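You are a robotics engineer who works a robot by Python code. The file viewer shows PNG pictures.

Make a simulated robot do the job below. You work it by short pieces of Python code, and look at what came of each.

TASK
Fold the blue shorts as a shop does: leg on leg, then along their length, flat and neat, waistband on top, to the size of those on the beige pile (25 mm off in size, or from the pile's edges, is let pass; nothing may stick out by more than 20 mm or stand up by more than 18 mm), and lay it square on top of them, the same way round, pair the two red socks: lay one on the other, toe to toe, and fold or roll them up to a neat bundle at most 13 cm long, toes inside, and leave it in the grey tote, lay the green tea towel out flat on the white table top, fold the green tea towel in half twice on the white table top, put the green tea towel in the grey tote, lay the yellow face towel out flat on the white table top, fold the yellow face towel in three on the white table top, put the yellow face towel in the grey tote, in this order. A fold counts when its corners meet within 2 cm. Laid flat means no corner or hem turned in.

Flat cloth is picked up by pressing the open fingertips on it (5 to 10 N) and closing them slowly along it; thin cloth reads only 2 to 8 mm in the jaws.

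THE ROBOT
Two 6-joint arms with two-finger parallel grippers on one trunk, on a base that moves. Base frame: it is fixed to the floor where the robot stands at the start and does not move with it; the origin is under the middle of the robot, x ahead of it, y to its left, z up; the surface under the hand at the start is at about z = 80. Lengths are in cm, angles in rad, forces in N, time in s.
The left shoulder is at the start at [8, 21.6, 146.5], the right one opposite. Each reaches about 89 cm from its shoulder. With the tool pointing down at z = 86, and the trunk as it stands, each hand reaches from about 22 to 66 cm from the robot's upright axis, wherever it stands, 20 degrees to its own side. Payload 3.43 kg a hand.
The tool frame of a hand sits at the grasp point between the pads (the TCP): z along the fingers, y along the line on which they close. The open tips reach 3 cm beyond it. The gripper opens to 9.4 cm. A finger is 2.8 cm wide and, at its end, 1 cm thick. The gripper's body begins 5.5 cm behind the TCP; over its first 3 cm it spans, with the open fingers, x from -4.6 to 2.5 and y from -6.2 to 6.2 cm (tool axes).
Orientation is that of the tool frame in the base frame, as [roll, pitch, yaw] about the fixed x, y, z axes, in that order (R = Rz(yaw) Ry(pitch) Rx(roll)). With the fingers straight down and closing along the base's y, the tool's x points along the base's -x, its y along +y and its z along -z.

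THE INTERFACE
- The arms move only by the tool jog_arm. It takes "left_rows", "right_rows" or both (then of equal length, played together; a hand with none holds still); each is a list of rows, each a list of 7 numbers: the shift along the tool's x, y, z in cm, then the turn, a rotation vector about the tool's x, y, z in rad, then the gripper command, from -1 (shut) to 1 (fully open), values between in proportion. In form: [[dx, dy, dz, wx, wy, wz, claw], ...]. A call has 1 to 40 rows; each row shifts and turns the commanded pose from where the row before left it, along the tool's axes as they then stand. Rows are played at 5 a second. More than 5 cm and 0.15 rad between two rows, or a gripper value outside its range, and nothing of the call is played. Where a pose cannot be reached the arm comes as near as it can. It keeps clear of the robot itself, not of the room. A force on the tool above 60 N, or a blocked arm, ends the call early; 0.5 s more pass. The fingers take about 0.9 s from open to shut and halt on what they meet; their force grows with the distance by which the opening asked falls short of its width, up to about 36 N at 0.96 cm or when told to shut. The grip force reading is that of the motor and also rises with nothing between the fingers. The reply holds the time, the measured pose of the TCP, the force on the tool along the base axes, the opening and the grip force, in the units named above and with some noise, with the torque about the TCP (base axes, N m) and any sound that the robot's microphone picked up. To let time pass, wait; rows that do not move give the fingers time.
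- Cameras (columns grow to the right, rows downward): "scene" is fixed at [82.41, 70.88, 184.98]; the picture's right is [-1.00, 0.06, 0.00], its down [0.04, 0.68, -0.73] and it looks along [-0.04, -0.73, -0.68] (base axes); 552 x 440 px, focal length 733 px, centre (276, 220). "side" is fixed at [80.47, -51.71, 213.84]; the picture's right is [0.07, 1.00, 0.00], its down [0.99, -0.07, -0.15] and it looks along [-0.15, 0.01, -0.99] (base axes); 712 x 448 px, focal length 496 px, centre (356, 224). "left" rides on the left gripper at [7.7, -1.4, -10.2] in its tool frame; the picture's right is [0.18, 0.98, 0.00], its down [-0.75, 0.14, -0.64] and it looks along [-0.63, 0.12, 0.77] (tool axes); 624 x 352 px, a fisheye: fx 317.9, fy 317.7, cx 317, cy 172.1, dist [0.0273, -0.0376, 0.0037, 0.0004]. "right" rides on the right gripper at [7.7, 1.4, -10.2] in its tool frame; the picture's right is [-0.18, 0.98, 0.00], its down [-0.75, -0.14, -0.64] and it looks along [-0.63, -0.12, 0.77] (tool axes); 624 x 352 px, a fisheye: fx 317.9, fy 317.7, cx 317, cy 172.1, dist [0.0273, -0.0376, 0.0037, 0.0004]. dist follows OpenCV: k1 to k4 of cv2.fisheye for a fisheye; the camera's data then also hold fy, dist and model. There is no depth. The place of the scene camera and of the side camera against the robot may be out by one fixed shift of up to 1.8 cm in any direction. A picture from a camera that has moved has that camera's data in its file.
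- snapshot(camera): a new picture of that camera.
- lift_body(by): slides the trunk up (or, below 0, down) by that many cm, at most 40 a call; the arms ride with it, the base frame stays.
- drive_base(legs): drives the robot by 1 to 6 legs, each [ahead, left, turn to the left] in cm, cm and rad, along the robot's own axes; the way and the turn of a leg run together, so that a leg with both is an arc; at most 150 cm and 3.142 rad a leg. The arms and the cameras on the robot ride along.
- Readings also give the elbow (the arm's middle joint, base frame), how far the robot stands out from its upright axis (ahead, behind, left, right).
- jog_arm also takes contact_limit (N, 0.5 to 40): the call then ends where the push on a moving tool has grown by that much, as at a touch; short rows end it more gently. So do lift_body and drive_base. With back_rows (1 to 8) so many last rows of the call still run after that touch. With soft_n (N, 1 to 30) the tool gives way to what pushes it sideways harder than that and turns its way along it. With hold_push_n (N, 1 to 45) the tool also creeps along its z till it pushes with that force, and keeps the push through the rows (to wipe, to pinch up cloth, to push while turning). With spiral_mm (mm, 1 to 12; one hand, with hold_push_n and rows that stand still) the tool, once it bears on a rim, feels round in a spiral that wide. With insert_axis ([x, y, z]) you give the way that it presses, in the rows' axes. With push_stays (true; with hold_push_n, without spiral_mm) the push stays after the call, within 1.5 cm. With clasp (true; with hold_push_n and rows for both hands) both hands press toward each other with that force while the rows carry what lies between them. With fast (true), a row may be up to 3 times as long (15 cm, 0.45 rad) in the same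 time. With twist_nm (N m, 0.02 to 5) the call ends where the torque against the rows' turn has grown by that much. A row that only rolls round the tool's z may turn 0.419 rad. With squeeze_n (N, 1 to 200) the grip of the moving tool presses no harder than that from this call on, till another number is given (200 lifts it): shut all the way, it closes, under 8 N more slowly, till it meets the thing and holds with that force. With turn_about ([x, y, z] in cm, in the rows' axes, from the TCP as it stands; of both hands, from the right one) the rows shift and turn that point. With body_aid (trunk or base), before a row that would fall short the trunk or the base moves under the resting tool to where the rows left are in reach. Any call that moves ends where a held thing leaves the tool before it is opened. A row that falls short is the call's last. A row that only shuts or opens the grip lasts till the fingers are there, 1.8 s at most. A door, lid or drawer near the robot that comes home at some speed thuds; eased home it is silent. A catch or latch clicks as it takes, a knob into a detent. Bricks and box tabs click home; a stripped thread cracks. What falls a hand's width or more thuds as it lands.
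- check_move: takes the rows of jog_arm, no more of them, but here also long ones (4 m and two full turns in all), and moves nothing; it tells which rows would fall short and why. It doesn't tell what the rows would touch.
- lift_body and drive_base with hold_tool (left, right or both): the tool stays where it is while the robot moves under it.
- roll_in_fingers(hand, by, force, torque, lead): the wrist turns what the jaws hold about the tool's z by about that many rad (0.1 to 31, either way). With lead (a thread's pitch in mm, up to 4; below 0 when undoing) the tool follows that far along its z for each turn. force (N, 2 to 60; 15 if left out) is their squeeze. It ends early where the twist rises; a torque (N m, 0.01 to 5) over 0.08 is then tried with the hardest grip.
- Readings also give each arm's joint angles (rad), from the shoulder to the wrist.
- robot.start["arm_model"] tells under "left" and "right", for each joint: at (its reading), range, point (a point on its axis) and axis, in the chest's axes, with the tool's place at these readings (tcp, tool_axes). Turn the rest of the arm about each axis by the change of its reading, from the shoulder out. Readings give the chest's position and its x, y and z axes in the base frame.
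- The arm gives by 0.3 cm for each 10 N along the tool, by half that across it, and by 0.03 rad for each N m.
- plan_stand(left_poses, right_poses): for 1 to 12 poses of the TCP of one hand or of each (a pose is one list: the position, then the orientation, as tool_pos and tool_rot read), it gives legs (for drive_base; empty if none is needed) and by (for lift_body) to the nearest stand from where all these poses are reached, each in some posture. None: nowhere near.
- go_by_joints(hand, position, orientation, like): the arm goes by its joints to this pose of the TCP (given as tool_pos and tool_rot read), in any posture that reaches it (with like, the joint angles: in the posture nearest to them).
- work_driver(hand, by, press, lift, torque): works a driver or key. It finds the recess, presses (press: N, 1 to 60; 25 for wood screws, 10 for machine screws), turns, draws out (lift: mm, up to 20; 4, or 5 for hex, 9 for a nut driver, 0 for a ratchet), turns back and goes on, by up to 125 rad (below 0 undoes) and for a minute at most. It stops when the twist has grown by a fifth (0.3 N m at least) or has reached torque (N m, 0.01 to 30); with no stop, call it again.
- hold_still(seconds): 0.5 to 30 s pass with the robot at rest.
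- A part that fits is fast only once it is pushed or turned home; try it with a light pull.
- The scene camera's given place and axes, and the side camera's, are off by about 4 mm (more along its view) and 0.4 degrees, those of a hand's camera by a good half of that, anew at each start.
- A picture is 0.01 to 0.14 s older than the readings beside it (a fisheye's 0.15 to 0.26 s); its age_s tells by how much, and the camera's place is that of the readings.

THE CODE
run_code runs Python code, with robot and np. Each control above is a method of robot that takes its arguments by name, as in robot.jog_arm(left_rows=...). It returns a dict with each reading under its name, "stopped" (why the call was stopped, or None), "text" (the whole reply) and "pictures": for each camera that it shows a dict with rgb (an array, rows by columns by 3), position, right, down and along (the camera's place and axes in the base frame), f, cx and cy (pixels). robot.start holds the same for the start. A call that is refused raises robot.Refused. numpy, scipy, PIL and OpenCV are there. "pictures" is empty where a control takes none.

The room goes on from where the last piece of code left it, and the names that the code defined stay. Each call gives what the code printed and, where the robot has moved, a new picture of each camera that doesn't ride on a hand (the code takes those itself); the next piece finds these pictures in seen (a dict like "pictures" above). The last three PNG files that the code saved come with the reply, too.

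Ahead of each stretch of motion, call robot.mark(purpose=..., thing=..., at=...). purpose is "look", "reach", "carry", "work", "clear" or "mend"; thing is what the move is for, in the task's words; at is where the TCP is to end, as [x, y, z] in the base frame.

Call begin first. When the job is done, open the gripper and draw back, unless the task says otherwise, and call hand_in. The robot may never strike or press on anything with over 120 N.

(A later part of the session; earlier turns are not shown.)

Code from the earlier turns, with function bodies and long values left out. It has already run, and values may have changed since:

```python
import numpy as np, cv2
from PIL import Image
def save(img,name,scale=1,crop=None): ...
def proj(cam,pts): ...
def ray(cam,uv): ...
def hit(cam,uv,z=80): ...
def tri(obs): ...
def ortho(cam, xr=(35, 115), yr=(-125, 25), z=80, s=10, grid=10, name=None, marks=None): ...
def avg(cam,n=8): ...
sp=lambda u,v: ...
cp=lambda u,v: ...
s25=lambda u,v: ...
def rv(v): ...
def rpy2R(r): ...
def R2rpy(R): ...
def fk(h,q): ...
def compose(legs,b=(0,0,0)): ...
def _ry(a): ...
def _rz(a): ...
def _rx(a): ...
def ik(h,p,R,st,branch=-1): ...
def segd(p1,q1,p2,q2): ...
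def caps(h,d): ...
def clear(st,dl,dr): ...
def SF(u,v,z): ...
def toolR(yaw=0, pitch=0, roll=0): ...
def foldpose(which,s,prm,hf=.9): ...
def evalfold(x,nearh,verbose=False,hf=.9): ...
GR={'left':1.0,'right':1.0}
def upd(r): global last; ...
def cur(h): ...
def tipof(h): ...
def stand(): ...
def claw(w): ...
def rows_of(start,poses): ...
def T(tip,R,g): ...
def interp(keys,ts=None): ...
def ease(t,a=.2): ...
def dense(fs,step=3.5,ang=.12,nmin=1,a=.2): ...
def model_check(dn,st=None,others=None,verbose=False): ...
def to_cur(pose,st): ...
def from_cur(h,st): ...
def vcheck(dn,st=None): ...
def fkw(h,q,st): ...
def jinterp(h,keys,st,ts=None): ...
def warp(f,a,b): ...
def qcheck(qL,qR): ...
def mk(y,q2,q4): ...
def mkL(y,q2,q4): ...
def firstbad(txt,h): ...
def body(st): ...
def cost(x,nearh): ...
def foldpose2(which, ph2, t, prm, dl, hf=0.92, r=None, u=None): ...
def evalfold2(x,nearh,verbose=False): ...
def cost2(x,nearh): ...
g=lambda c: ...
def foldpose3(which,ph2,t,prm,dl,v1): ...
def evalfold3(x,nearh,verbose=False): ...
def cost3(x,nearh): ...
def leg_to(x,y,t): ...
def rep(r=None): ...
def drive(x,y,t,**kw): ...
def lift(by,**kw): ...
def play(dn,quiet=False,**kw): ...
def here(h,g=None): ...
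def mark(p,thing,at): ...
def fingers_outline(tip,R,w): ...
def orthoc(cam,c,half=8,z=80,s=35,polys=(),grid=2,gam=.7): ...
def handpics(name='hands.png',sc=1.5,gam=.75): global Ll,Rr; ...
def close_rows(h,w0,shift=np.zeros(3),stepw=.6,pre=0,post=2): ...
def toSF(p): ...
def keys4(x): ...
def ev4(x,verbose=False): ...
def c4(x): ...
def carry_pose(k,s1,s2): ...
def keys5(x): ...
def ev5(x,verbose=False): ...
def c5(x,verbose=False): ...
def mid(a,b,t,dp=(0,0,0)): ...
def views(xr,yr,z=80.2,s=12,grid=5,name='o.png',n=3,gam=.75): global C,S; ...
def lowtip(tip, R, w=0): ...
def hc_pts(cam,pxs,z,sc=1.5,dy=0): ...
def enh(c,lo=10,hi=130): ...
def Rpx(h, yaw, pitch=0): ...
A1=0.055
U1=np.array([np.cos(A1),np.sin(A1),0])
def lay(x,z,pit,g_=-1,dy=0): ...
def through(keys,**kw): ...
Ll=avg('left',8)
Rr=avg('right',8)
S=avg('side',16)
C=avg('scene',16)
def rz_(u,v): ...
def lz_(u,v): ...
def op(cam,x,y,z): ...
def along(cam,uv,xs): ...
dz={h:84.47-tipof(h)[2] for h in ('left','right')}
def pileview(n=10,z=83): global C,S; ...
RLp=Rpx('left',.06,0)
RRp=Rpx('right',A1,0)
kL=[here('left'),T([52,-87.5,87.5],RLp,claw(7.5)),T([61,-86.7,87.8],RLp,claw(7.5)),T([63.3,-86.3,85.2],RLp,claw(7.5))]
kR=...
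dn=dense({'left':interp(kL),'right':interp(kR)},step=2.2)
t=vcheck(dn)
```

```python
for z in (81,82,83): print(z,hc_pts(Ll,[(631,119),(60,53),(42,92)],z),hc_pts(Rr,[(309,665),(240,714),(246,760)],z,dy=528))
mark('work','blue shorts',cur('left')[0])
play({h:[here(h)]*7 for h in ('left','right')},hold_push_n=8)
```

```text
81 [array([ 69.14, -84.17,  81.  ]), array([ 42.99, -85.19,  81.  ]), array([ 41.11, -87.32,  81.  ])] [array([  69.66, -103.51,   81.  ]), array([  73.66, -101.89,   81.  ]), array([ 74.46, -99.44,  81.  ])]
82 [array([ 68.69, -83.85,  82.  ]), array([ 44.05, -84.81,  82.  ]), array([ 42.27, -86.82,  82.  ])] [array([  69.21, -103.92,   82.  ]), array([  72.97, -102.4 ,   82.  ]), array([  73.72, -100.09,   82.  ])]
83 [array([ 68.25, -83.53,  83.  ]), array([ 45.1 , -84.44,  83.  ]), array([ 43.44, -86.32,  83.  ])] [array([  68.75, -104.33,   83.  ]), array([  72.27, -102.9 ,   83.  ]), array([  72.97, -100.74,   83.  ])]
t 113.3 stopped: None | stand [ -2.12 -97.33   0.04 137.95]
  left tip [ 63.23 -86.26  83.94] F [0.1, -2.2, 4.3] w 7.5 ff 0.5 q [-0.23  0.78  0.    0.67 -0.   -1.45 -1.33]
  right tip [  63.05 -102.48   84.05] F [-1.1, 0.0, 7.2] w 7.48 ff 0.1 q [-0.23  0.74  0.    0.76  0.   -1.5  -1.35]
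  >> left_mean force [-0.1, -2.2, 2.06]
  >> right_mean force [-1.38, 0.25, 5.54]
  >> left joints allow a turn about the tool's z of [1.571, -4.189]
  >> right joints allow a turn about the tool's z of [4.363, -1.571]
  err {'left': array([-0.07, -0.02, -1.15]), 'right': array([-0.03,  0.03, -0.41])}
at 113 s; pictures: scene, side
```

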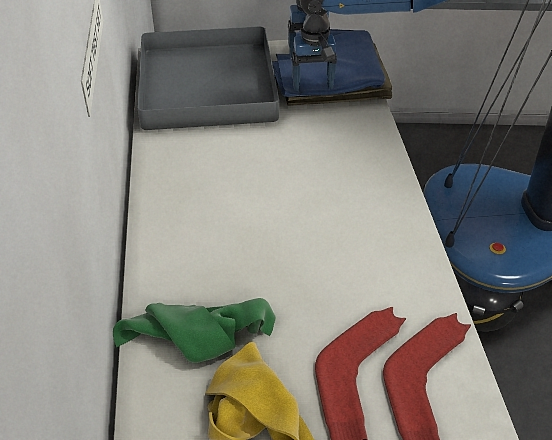

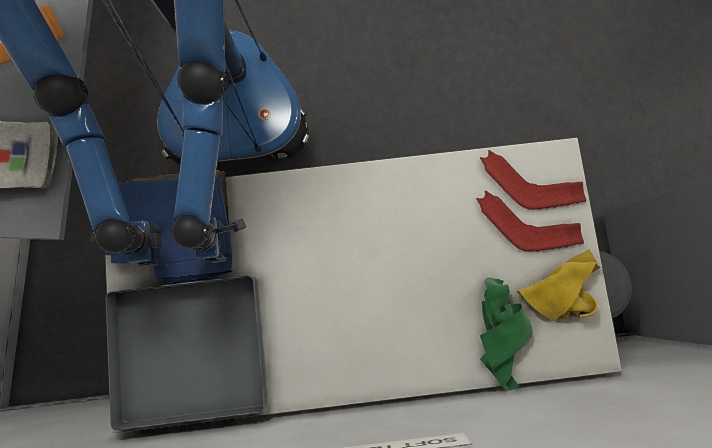

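```python
RLp=Rpx('left',A1,0); RRp=Rpx('right',A1,0)
kL=[here('left'),T([62.5,-86.5,86.8],RLp,claw(7.5)),T([53,-90,87],RLp,claw(7.5)),T([52.3,-90.5,84.7],RLp,claw(7.5))]
kR=[here('right'),T([62.5,-102.7,86.8],RRp,claw(7.5)),T([54,-106,87],RRp,claw(7.5)),T([53.2,-106.5,84.7],RRp,claw(7.5))]
dn=dense({'left':interp(kL),'right':interp(kR)},step=2.4); print(model_check(dn))
mark('mend','blue shorts',kL[-1][0]); play(dn)
play({h:[here(h)]*5+[(cur(h)[0]-U1*d,cur(h)[1],GR[h]) for d in (.2,.45,.7,.8)] for h in ('left','right')},hold_push_n=4)
handpics(); pileview()
```

```text
((np.float64(0.18), 'right', 7, array([-0.22,  0.4 ,  0.  ,  1.42, -0.  , -1.83, -1.36]), np.float64(-12.0)), (np.float64(7.0), 'Lwr-Rfa', 9))
t 115.8 stopped: None | stand [ -1.98 -97.29   0.04 137.96]
  left tip [ 52.36 -90.51  84.59] F [1.2, -2.0, 1.2] w 7.5 ff 0.0 q [-0.35  0.41  0.    1.34 -0.   -1.75 -1.2 ]
  right tip [  53.3  -106.47   84.33] F [0.0, 0.7, 4.2] w 7.48 ff 0.0 q [-0.21  0.35  0.    1.42  0.   -1.77 -1.37]
  >> left joints allow a turn about the tool's z of [1.745, -4.189]
  >> right joints allow a turn about the tool's z of [4.363, -1.571]
  err {'left': array([ 0.07, -0.02, -0.11]), 'right': array([ 0.09,  0.02, -0.37])}
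t 118.1 stopped: None | stand [ -1.93 -97.31   0.04 137.95]
  left tip [ 51.64 -90.58  84.27] F [4.2, -1.4, 1.5] w 7.48 ff 0.0 q [-0.36  0.39  0.    1.37 -0.   -1.75 -1.2 ]
  right tip [  52.54 -106.57   84.29] F [2.8, 0.3, 4.1] w 7.48 ff 0.1 q [-0.21  0.33  0.    1.46  0.   -1.78 -1.37]
  >> left joints allow a turn about the tool's z of [1.745, -4.189]
  >> right joints allow a turn about the tool's z of [4.363, -1.571]
  err {'left': array([ 0.07, -0.03, -0.32]), 'right': array([ 0.03, -0.06, -0.04])}
at 118 s; pictures: scene, side, hands.png, o.png
```

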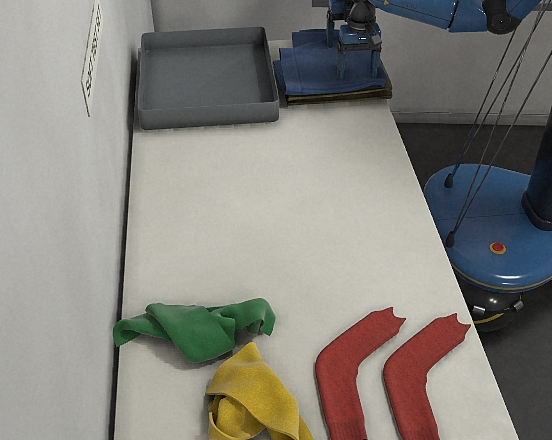

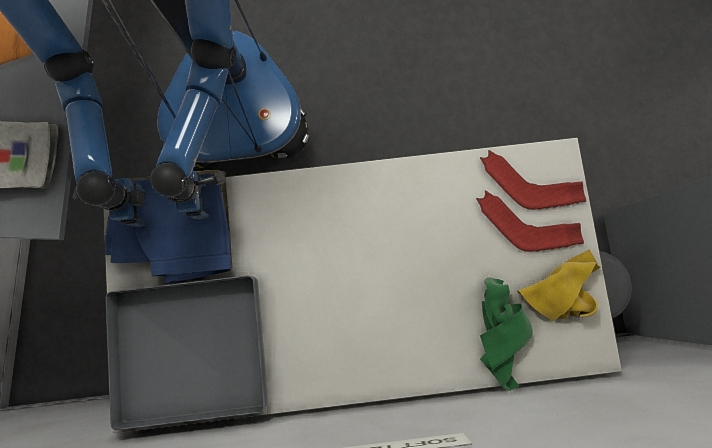

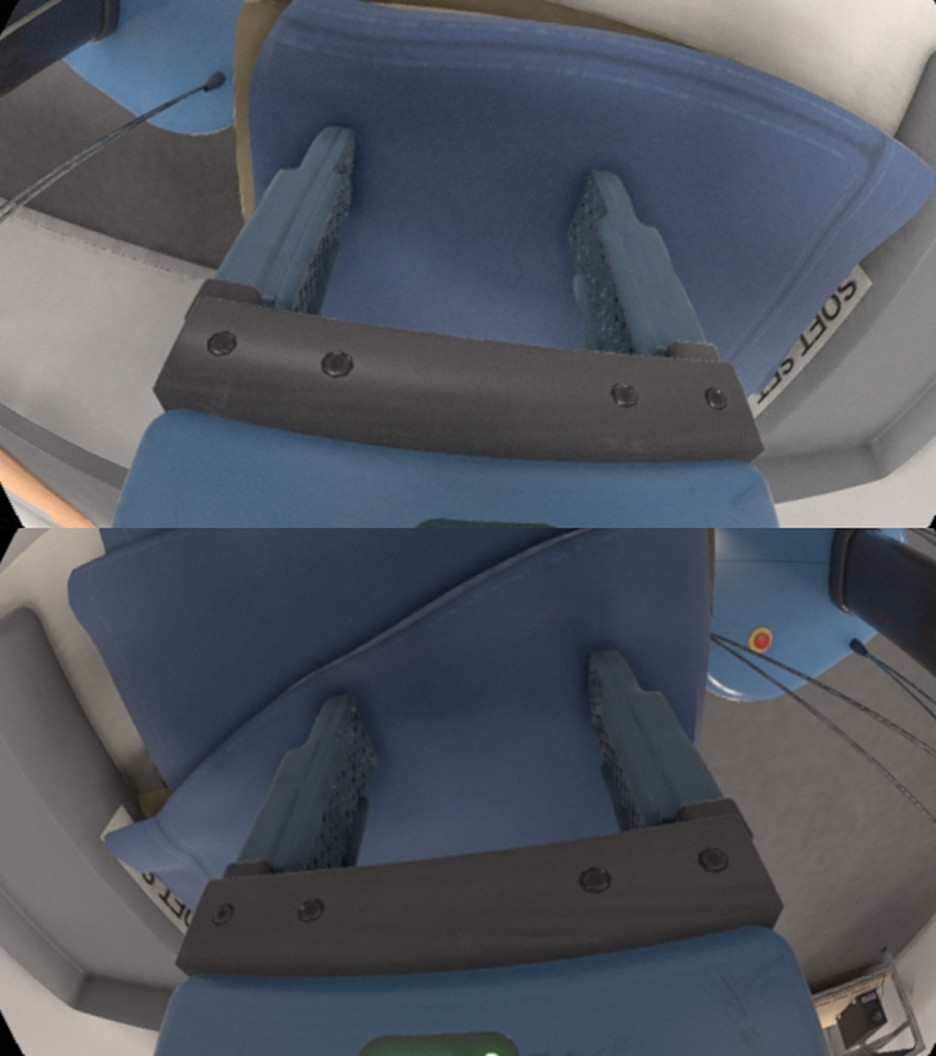

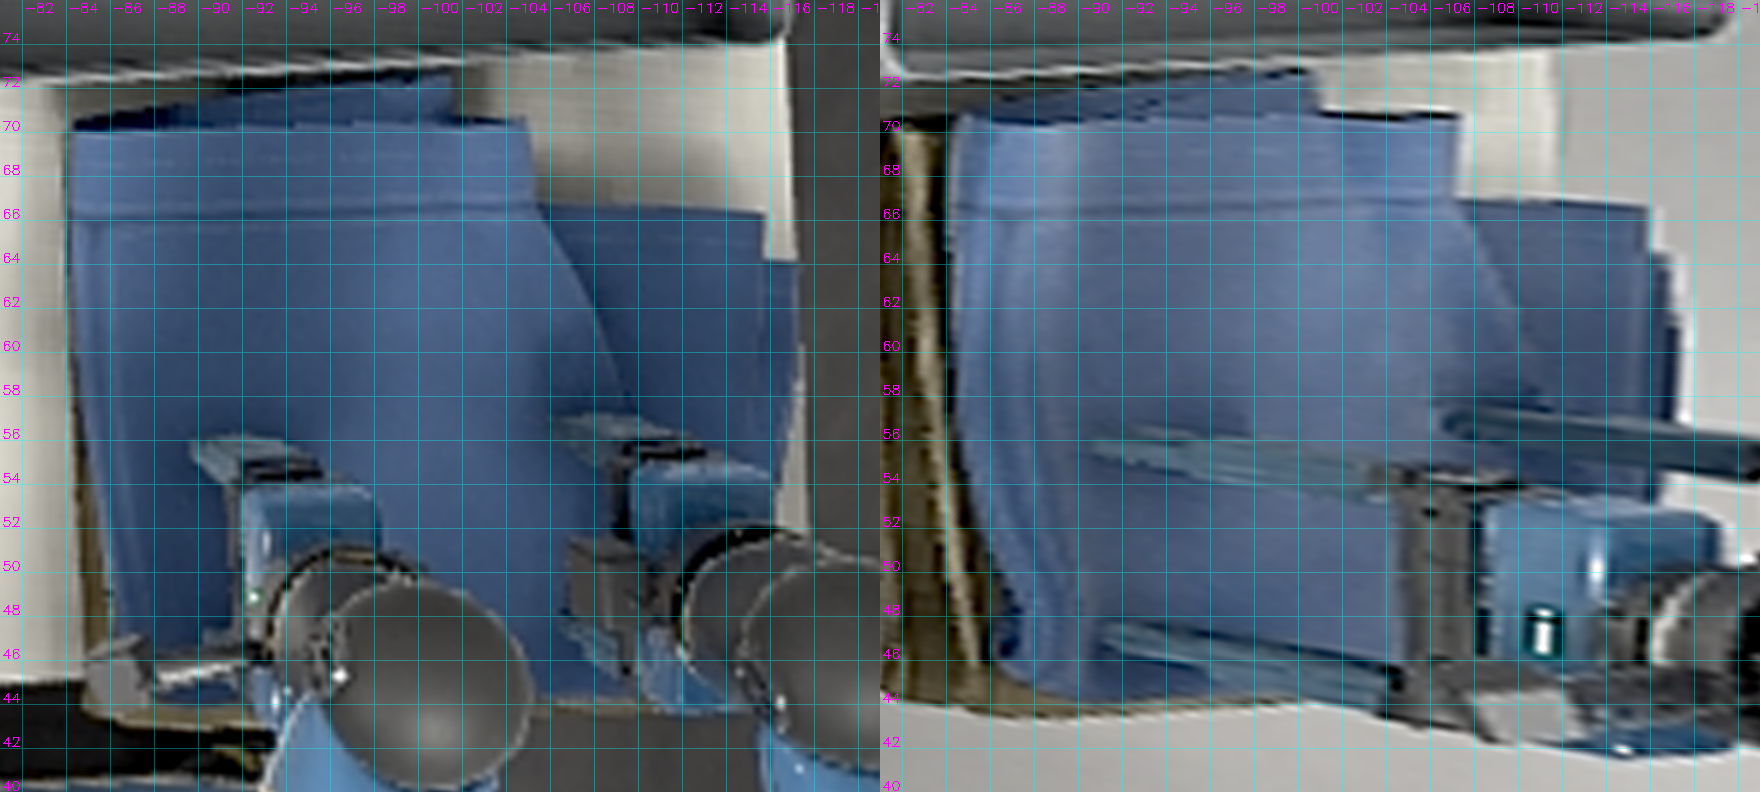

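```python
def setz(zs,n=2):
    for i in range(n):
        dz={h:zs[h]-tipof(h)[2] for h in zs}
        if max(abs(v) for v in dz.values())<.05: break
        play({h:[(cur(h)[0]+[0,0,dz[h]+(.1 if i==0 and dz[h]>0 else 0)],cur(h)[1],GR[h])] for h in zs},quiet=True)
setz({'left':84.48,'right':84.48}); rep()
play({h:[(cur(h)[0]+U1*d*k,cur(h)[1],GR[h]) for d in (.2,.6,1.0,1.4,1.7,1.8)] for h,k in (('left',.5),('right',1))})
pileview(6)
```

```text
t 118.6 stopped: None | stand [ -1.93 -97.32   0.04 137.94]
  left tip [ 51.59 -90.56  84.48] F [2.7, -2.1, -1.8] w 7.5 ff 0.0 q [-0.36  0.39  0.    1.37 -0.   -1.76 -1.2 ]
  right tip [  52.47 -106.57   84.48] F [1.2, -0.3, 1.7] w 7.48 ff 0.1 q [-0.21  0.33  0.    1.46  0.   -1.78 -1.37]
  >> left joints allow a turn about the tool's z of [1.745, -4.189]
  >> right joints allow a turn about the tool's z of [4.363, -1.571]
t 120.2 stopped: None | stand [ -1.99 -97.32   0.04 137.95]
  left tip [ 52.4  -90.53  84.49] F [0.1, -2.1, -1.7] w 7.5 ff 0.0 q [-0.35  0.41  0.    1.33 -0.   -1.74 -1.2 ]
  right tip [  54.2  -106.51   84.56] F [-2.1, -0.9, 0.5] w 7.5 ff 0.0 q [-0.2   0.38  0.    1.39  0.   -1.76 -1.38]
  >> left joints allow a turn about the tool's z of [1.745, -4.189]
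  >> right joints allow a turn about the tool's z of [4.363, -1.571]
  err {'left': array([-0.08, -0.02,  0.01]), 'right': array([-0.06, -0.04,  0.08])}
at 120 s; pictures: scene, side, o.png
```

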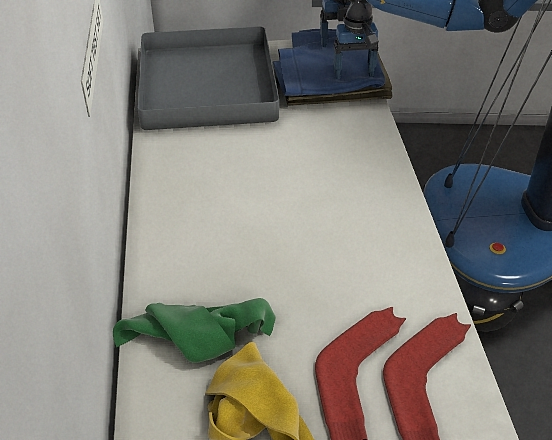

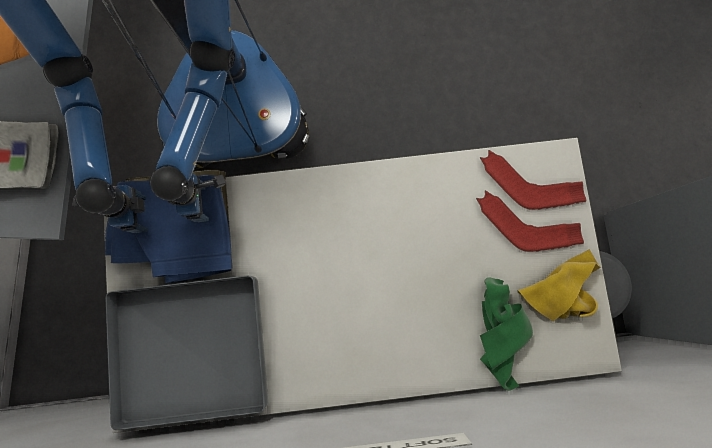

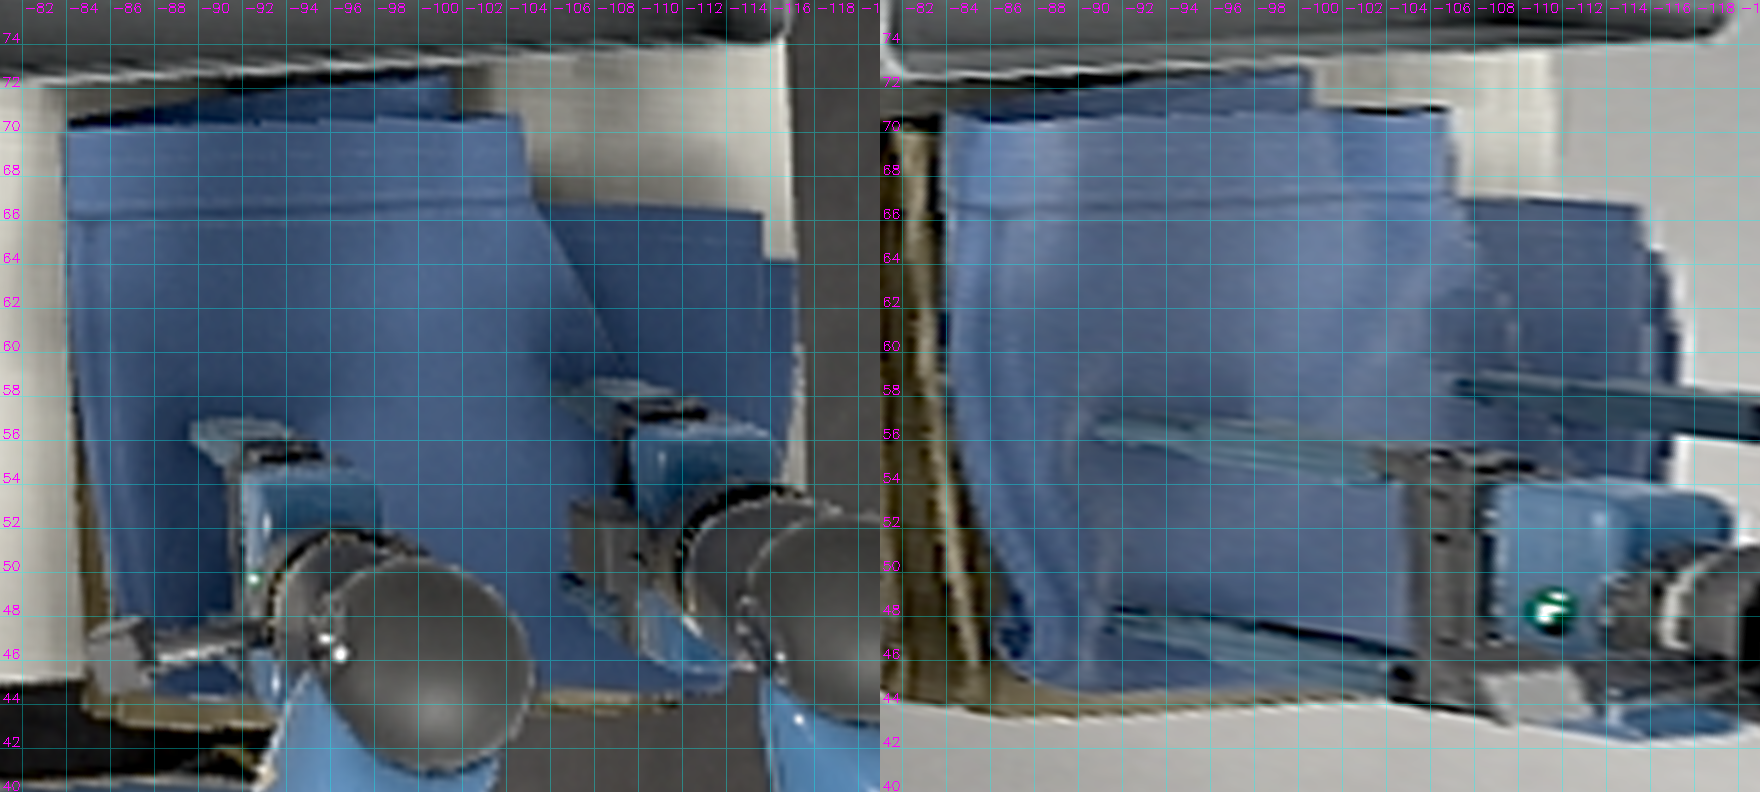

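```python
kR=[here('right'),T([55.5,-105.8,86.6],RRp,claw(7.5)),T([60.8,-103,86.8],RRp,claw(7.5)),T([61.5,-102.5,84.27],RRp,claw(7.5))]
kL=[here('left'),T(tipof('left')*[1,1,0]+[0,0,84.2],RLp,claw(7.5))]
dn=dense({'left':interp(kL),'right':interp(kR)},step=2.0); print(model_check(dn)); play(dn)
play({'right':[(cur('right')[0]+U1*d,cur('right')[1],GR['right']) for d in (.2,.6,1.0,1.3,1.5)]})
pileview(6); handpics()
```

```text
((np.float64(0.21), 'right', 1, array([-0.21,  0.41,  0.  ,  1.38,  0.  , -1.8 , -1.37]), np.float64(-11.2)), (np.float64(3.9), 'Lgb-Rgb', 8))
t 122.4 stopped: None | stand [ -2.06 -97.33   0.04 137.95]
  left tip [ 52.37 -90.55  84.25] F [0.9, -1.7, 3.1] w 7.5 ff 0.1 q [-0.35  0.41  0.    1.32  0.01 -1.74 -1.21]
  right tip [  61.46 -102.56   84.34] F [-1.1, -0.2, 1.8] w 7.5 ff 0.1 q [-0.24  0.66  0.    0.91 -0.01 -1.57 -1.34]
  >> left joints allow a turn about the tool's z of [1.745, -4.189]
  >> right joints allow a turn about the tool's z of [4.189, -1.571]
  err {'left': array([-0.02,  0.  ,  0.05]), 'right': array([-0.05, -0.04,  0.07])}
t 123.7 stopped: None | stand [ -2.03 -97.32   0.04 137.95]
  left tip [ 52.39 -90.55  84.25] F [1.0, -2.1, 3.1] w 7.5 ff 0.1 q [-0.35  0.41  0.    1.33  0.01 -1.74 -1.21]
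  right tip [  62.96 -102.43   84.29] F [-1.8, 0.2, 2.2] w 7.5 ff 0.8 q [-0.24  0.73  0.    0.78 -0.01 -1.52 -1.34]
  >> right joints allow a turn about the tool's z of [4.363, -1.571]
  err {'right': array([ 0.01,  0.05, -0.05])}
at 124 s; pictures: scene, side, o.png, hands.png
```

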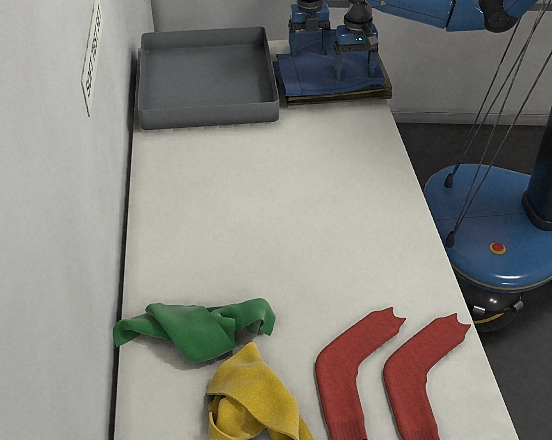

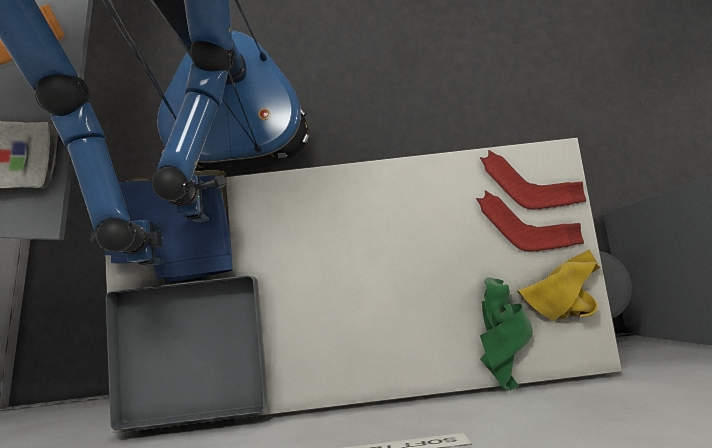

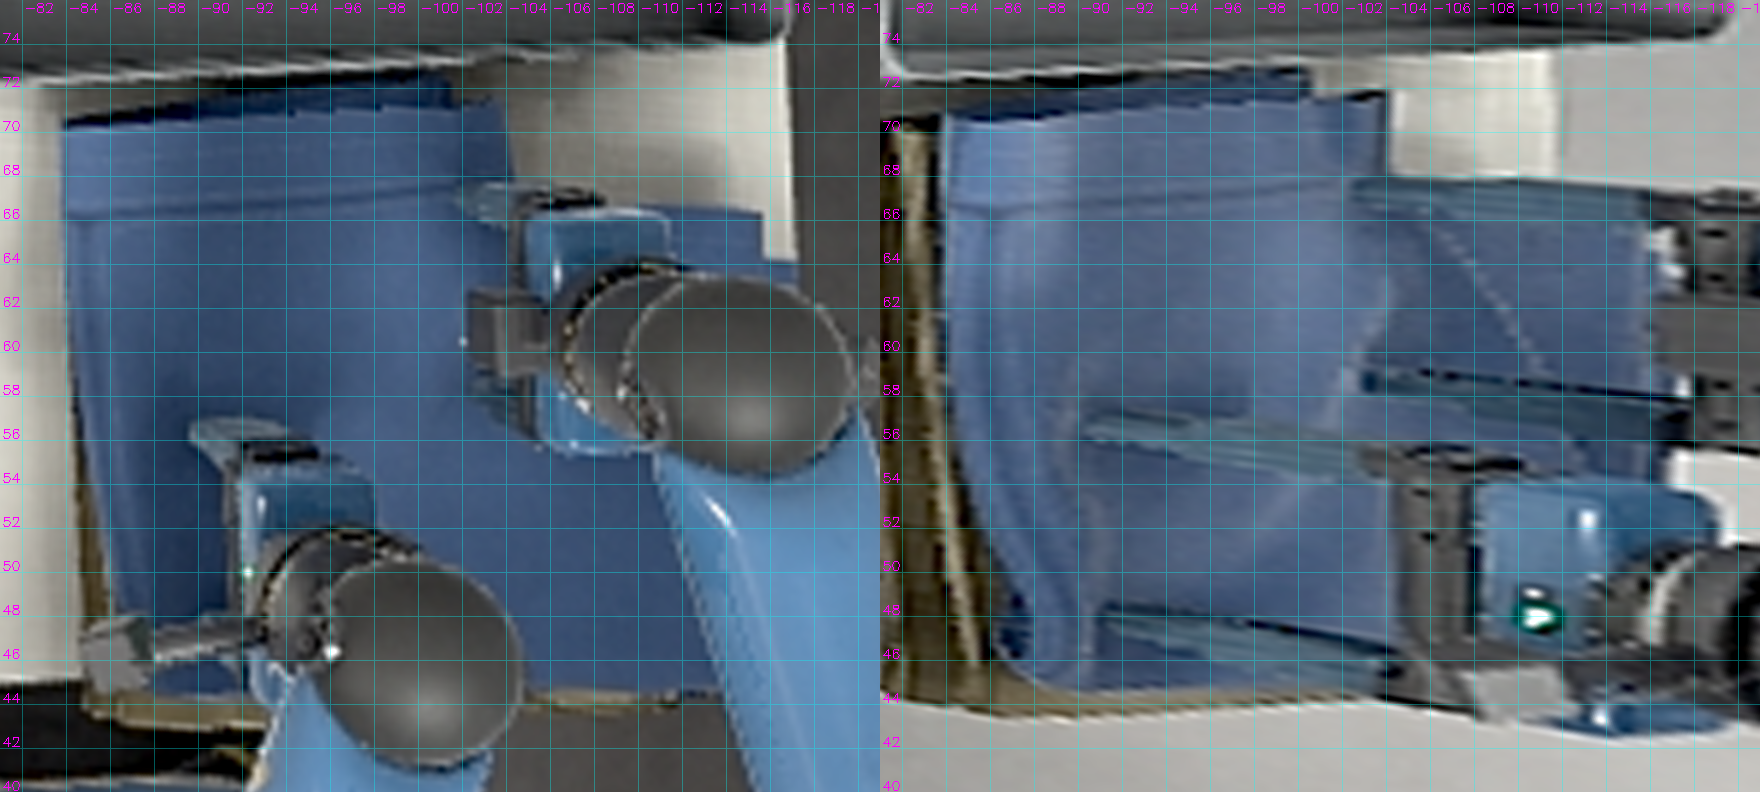

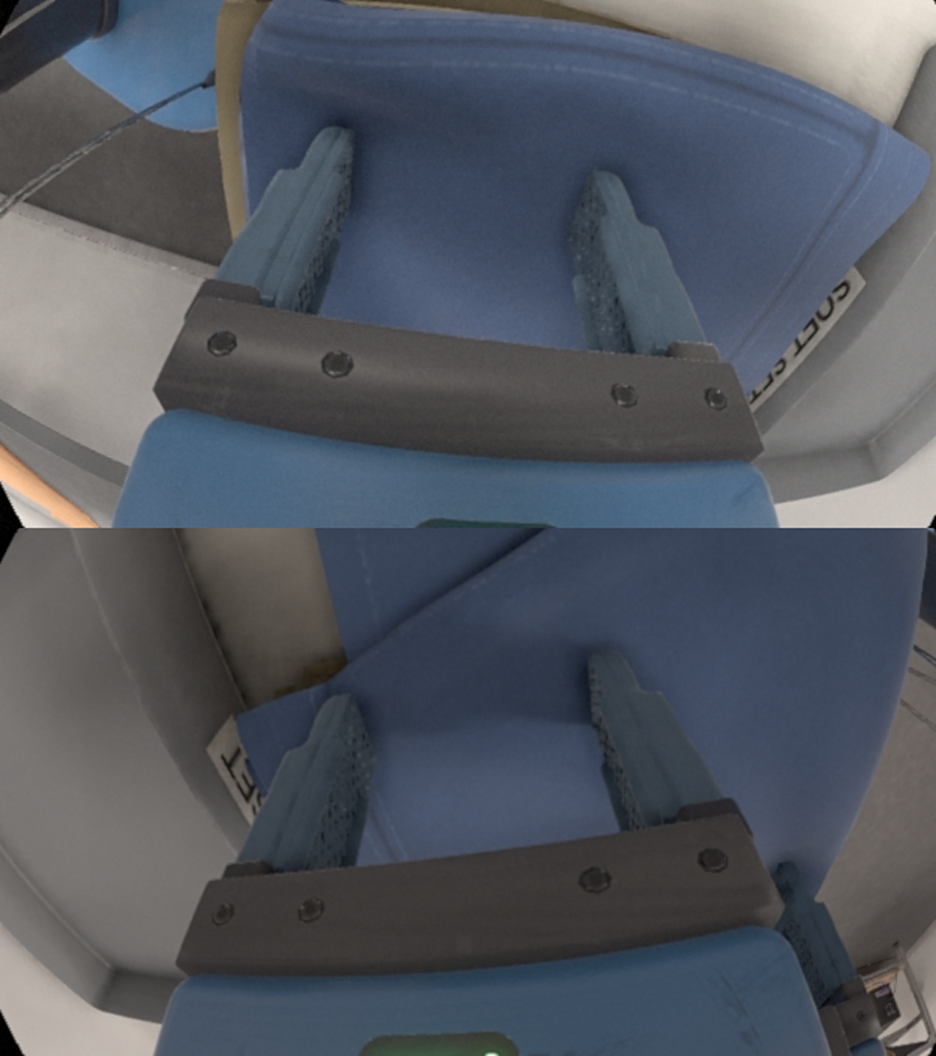

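```python
play({'right':[(cur('right')[0]+U1*d+[0,0,-.13],cur('right')[1],GR['right']) for d in (0,.2,.5,.8,1.0)]})
pileview(6)
```

```text
t 125.0 stopped: None | stand [ -2.03 -97.32   0.04 137.95]
  left tip [ 52.4  -90.55  84.25] F [1.0, -2.1, 3.1] w 7.5 ff 0.0 q [-0.35  0.41  0.    1.33  0.01 -1.74 -1.21]
  right tip [  63.97 -102.4    84.19] F [-3.3, 0.0, 2.8] w 7.52 ff 0.9 q [-0.23  0.78  0.    0.68 -0.01 -1.46 -1.35]
  >> right joints allow a turn about the tool's z of [4.363, -1.571]
  err {'right': array([ 0.01, -0.02,  0.03])}
at 125 s; pictures: scene, side, o.png
```

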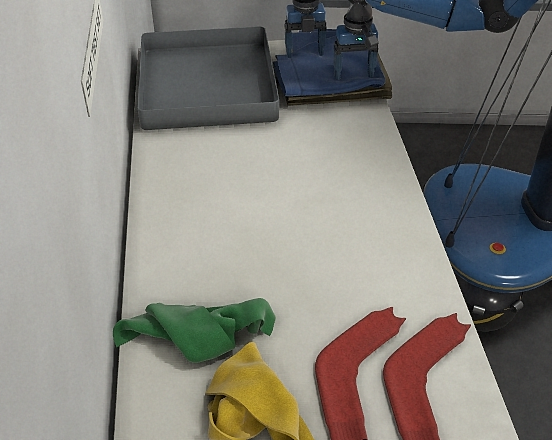

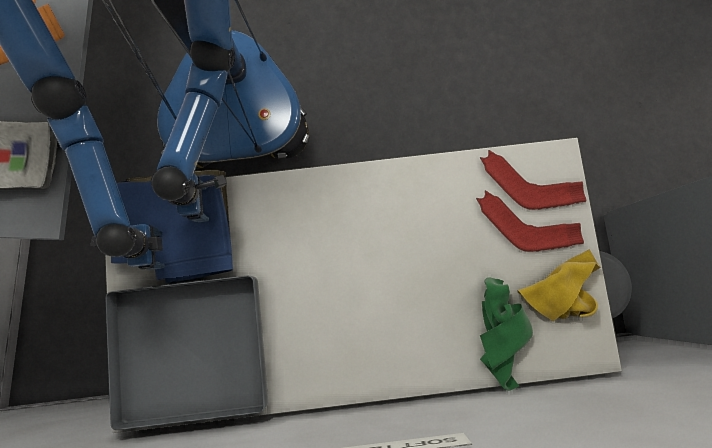

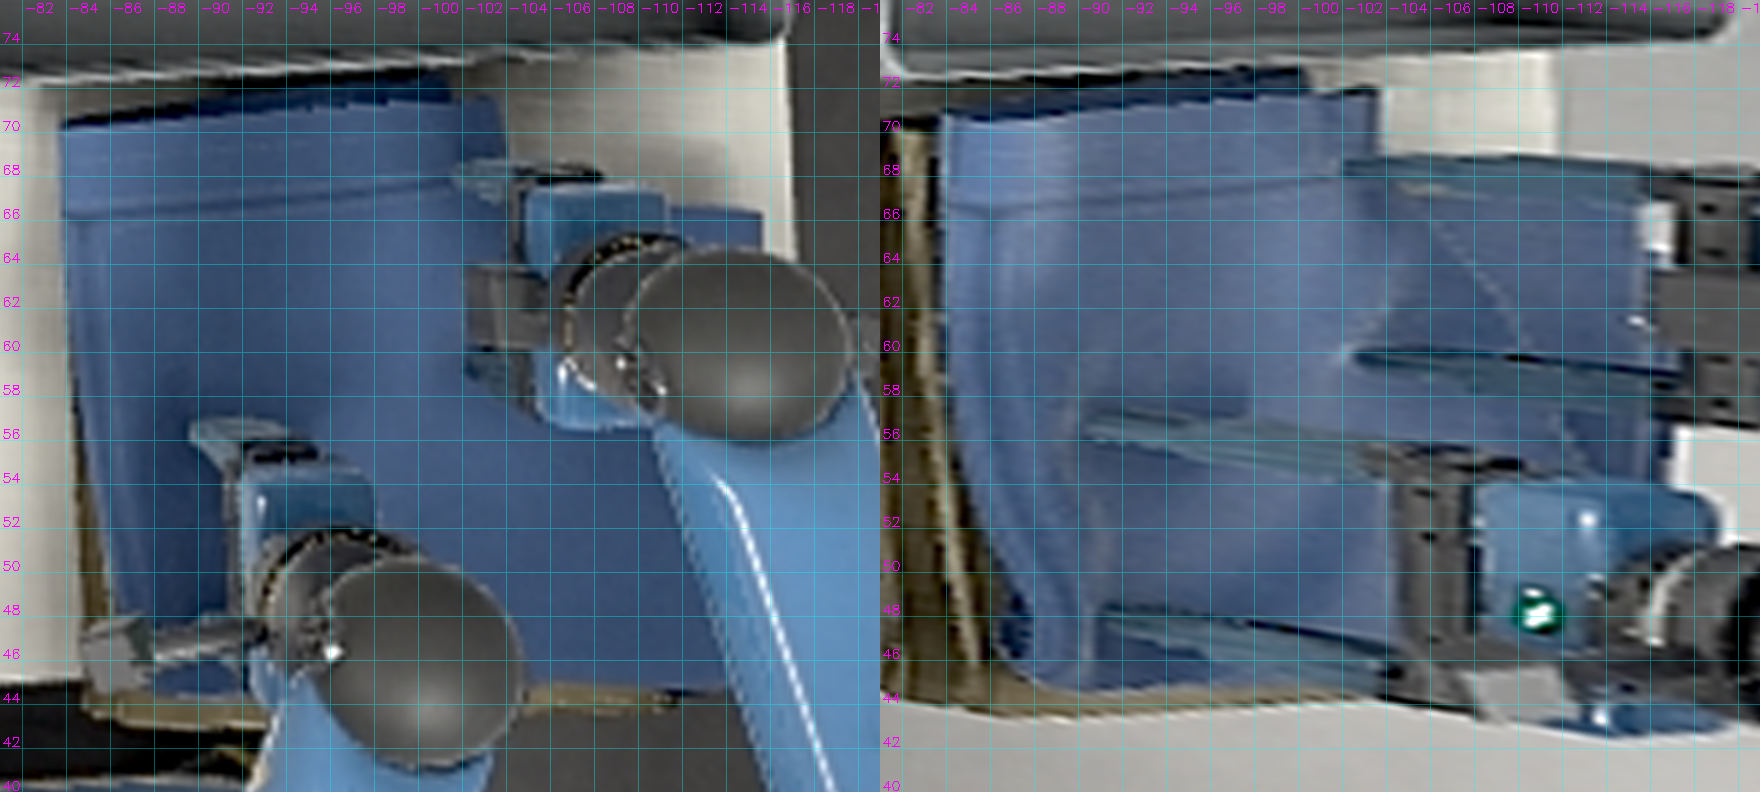

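```python
PT=1.3; RLf=Rpx('left',-.12,PT); RRf=Rpx('right',A1,PT); W=3.0
def front(R,x,y,zout,w=W):  # lower finger's outer tip edge at (x,y,zout)
    n=R[:,1] if R[2,1]>0 else -R[:,1]
    return T(np.array([x,y,zout])+n*(w/2+1),R,claw(w))
fL=front(RLf,41.8,-90.5,83.1); fR=front(RRf,42.5,-108.5,83.0)
kL=[here('left'),T([51.5,-90.5,88],RLp,claw(7)),T([44,-90.5,90.5],Rpx('left',-.05,.75),claw(4.5)),(fL[0]+[-.3,0,2],RLf,claw(W)),fL]
kR=[here('right'),T([62.5,-103,88],RRp,claw(7)),T([48,-108,91],Rpx('right',A1,.7),claw(4.5)),(fR[0]+[-.3,0,2],RRf,claw(W)),fR]
dn=dense({'left':interp(kL,[0,.17,.58,.9,1]),'right':interp(kR,[0,.17,.58,.9,1])},step=3.2,ang=.14); print(len(dn['left']),model_check(dn)); t=vcheck(dn); print(t)
def sideh(name='h.png'):
    global Ll,Rr
    Ll=avg('left',4); Rr=avg('right',4)
    a=cv2.rotate(enh(Ll,10,200).astype(np.uint8)[0:240,190:430],cv2.ROTATE_90_COUNTERCLOCKWISE); b=cv2.rotate(enh(Rr,10,200).astype(np.uint8)[0:240,200:440],cv2.ROTATE_90_CLOCKWISE)
    save(np.hstack([b,a]),name,3.5)
if 'short' not in t:
    mark('mend','blue shorts',fL[0]); play(dn); sideh(); pileview(6)
```

```text
21 ((np.float64(0.15), 'left', 4, array([-0.36,  0.39,  0.  ,  1.47, -0.  , -1.86, -1.2 ]), np.float64(-12.9)), (np.float64(4.3), 'Lgb-Rgb', 0))
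every row is in reach
t 129.6 stopped: None | stand [ -1.97 -97.32   0.04 137.95]
  left tip [ 42.45 -90.55  85.37] F [-0.7, 0.8, 4.8] w 3.01 ff 0.0 q [-0.74 -0.39  0.    1.72 -1.46 -0.55  0.03]
  right tip [  43.23 -108.41   85.25] F [0.4, -0.4, 1.8] w 3.01 ff 0.1 q [-0.53 -0.47  0.    1.76 -1.53 -0.5   0.11]
  >> left joints allow a turn about the tool's z of [2.967, -2.967]
  >> right joints allow a turn about the tool's z of [2.793, -3.142]
  err {'left': array([-0.01,  0.03, -0.14]), 'right': array([ 0.06,  0.05, -0.16])}
at 130 s; pictures: scene, side, h.png, o.png
```

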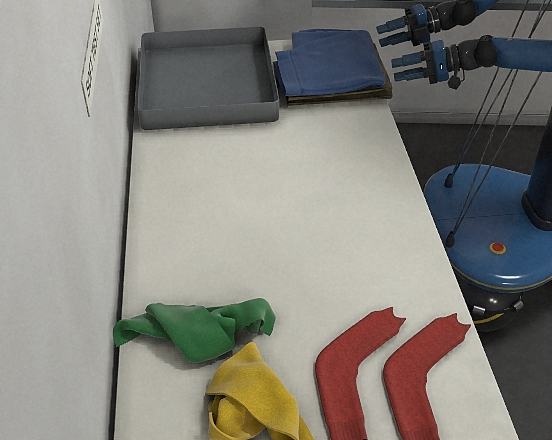

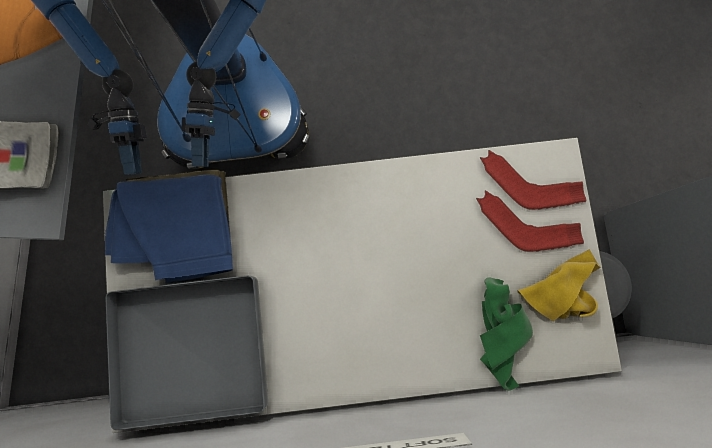

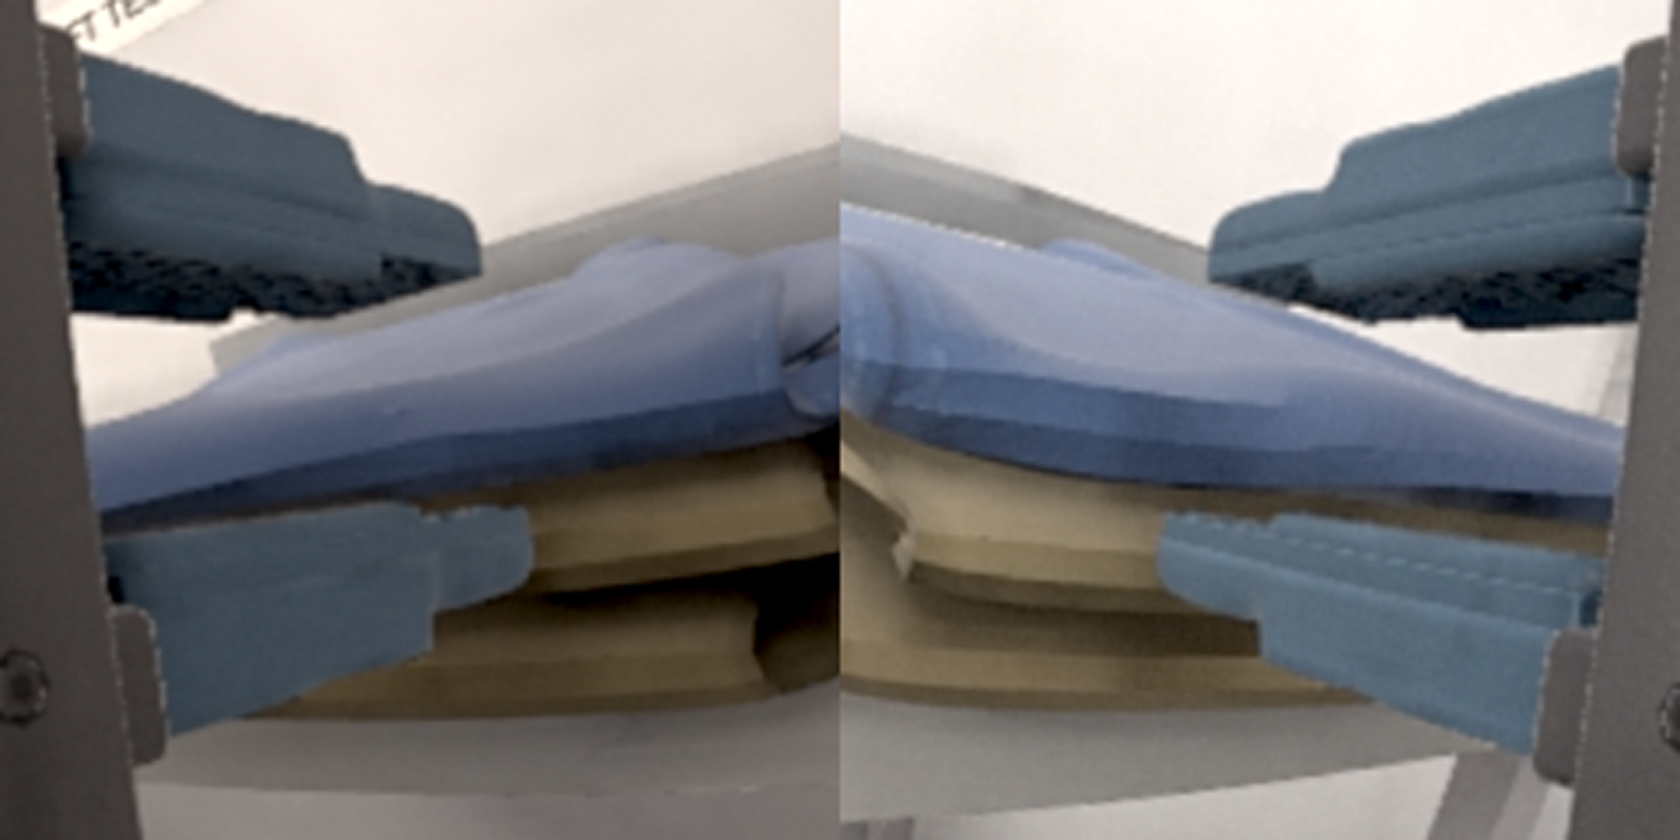

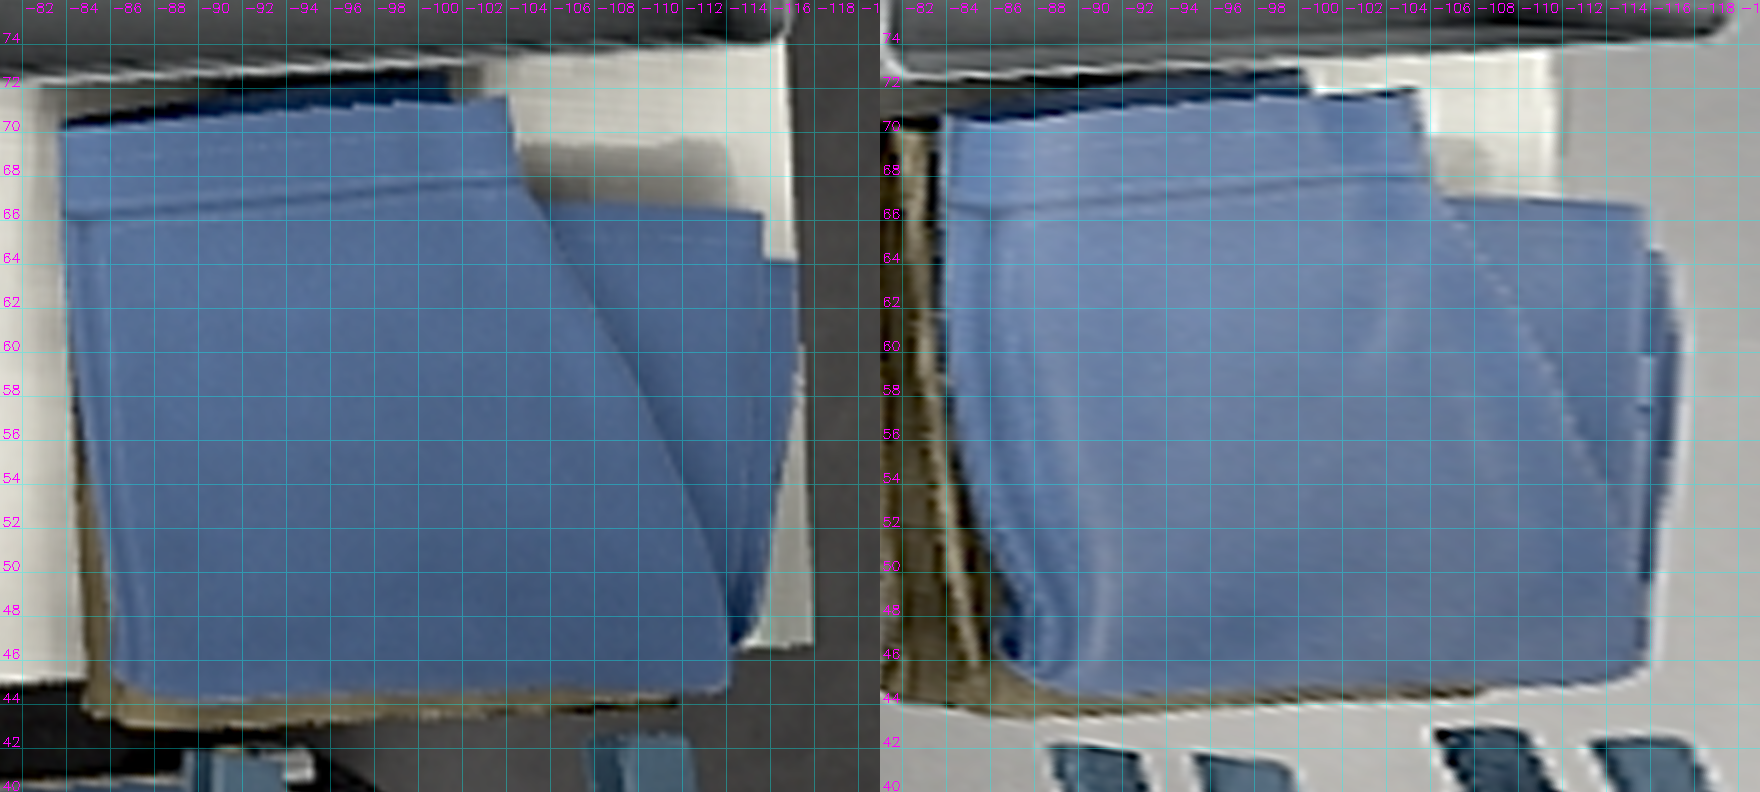

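```python
kL=[here('left'),front(RLf,43.8,-90.6,83.2),front(RLf,44.9,-90.7,83.38),front(RLf,46.1,-90.8,83.42)]
kR=[here('right'),front(RRf,44.4,-108.4,83.1),front(RRf,45.4,-108.35,83.36),front(RRf,46.6,-108.3,83.42)]
dn=dense({'left':interp(kL),'right':interp(kR)},step=.7)
play(dn); sideh()
```

```text
t 131.4 stopped: None | stand [ -1.96 -97.33   0.04 137.95]
  left tip [ 46.75 -90.92  85.83] F [-2.0, -0.6, 2.2] w 3.01 ff 0.4 q [-0.63 -0.3   0.    1.67 -1.37 -0.46 -0.09]
  right tip [  47.22 -108.3    85.77] F [-0.6, -1.2, 1.4] w 3.01 ff 0.3 q [-0.43 -0.39  0.    1.72 -1.43 -0.4  -0.03]
  >> left joints allow a turn about the tool's z of [2.793, -2.967]
  >> right joints allow a turn about the tool's z of [2.967, -2.967]
  err {'left': array([-0.01, -0.04,  0.01]), 'right': array([-0.05, -0.04, -0.06])}
at 131 s; pictures: scene, side, h.png
```

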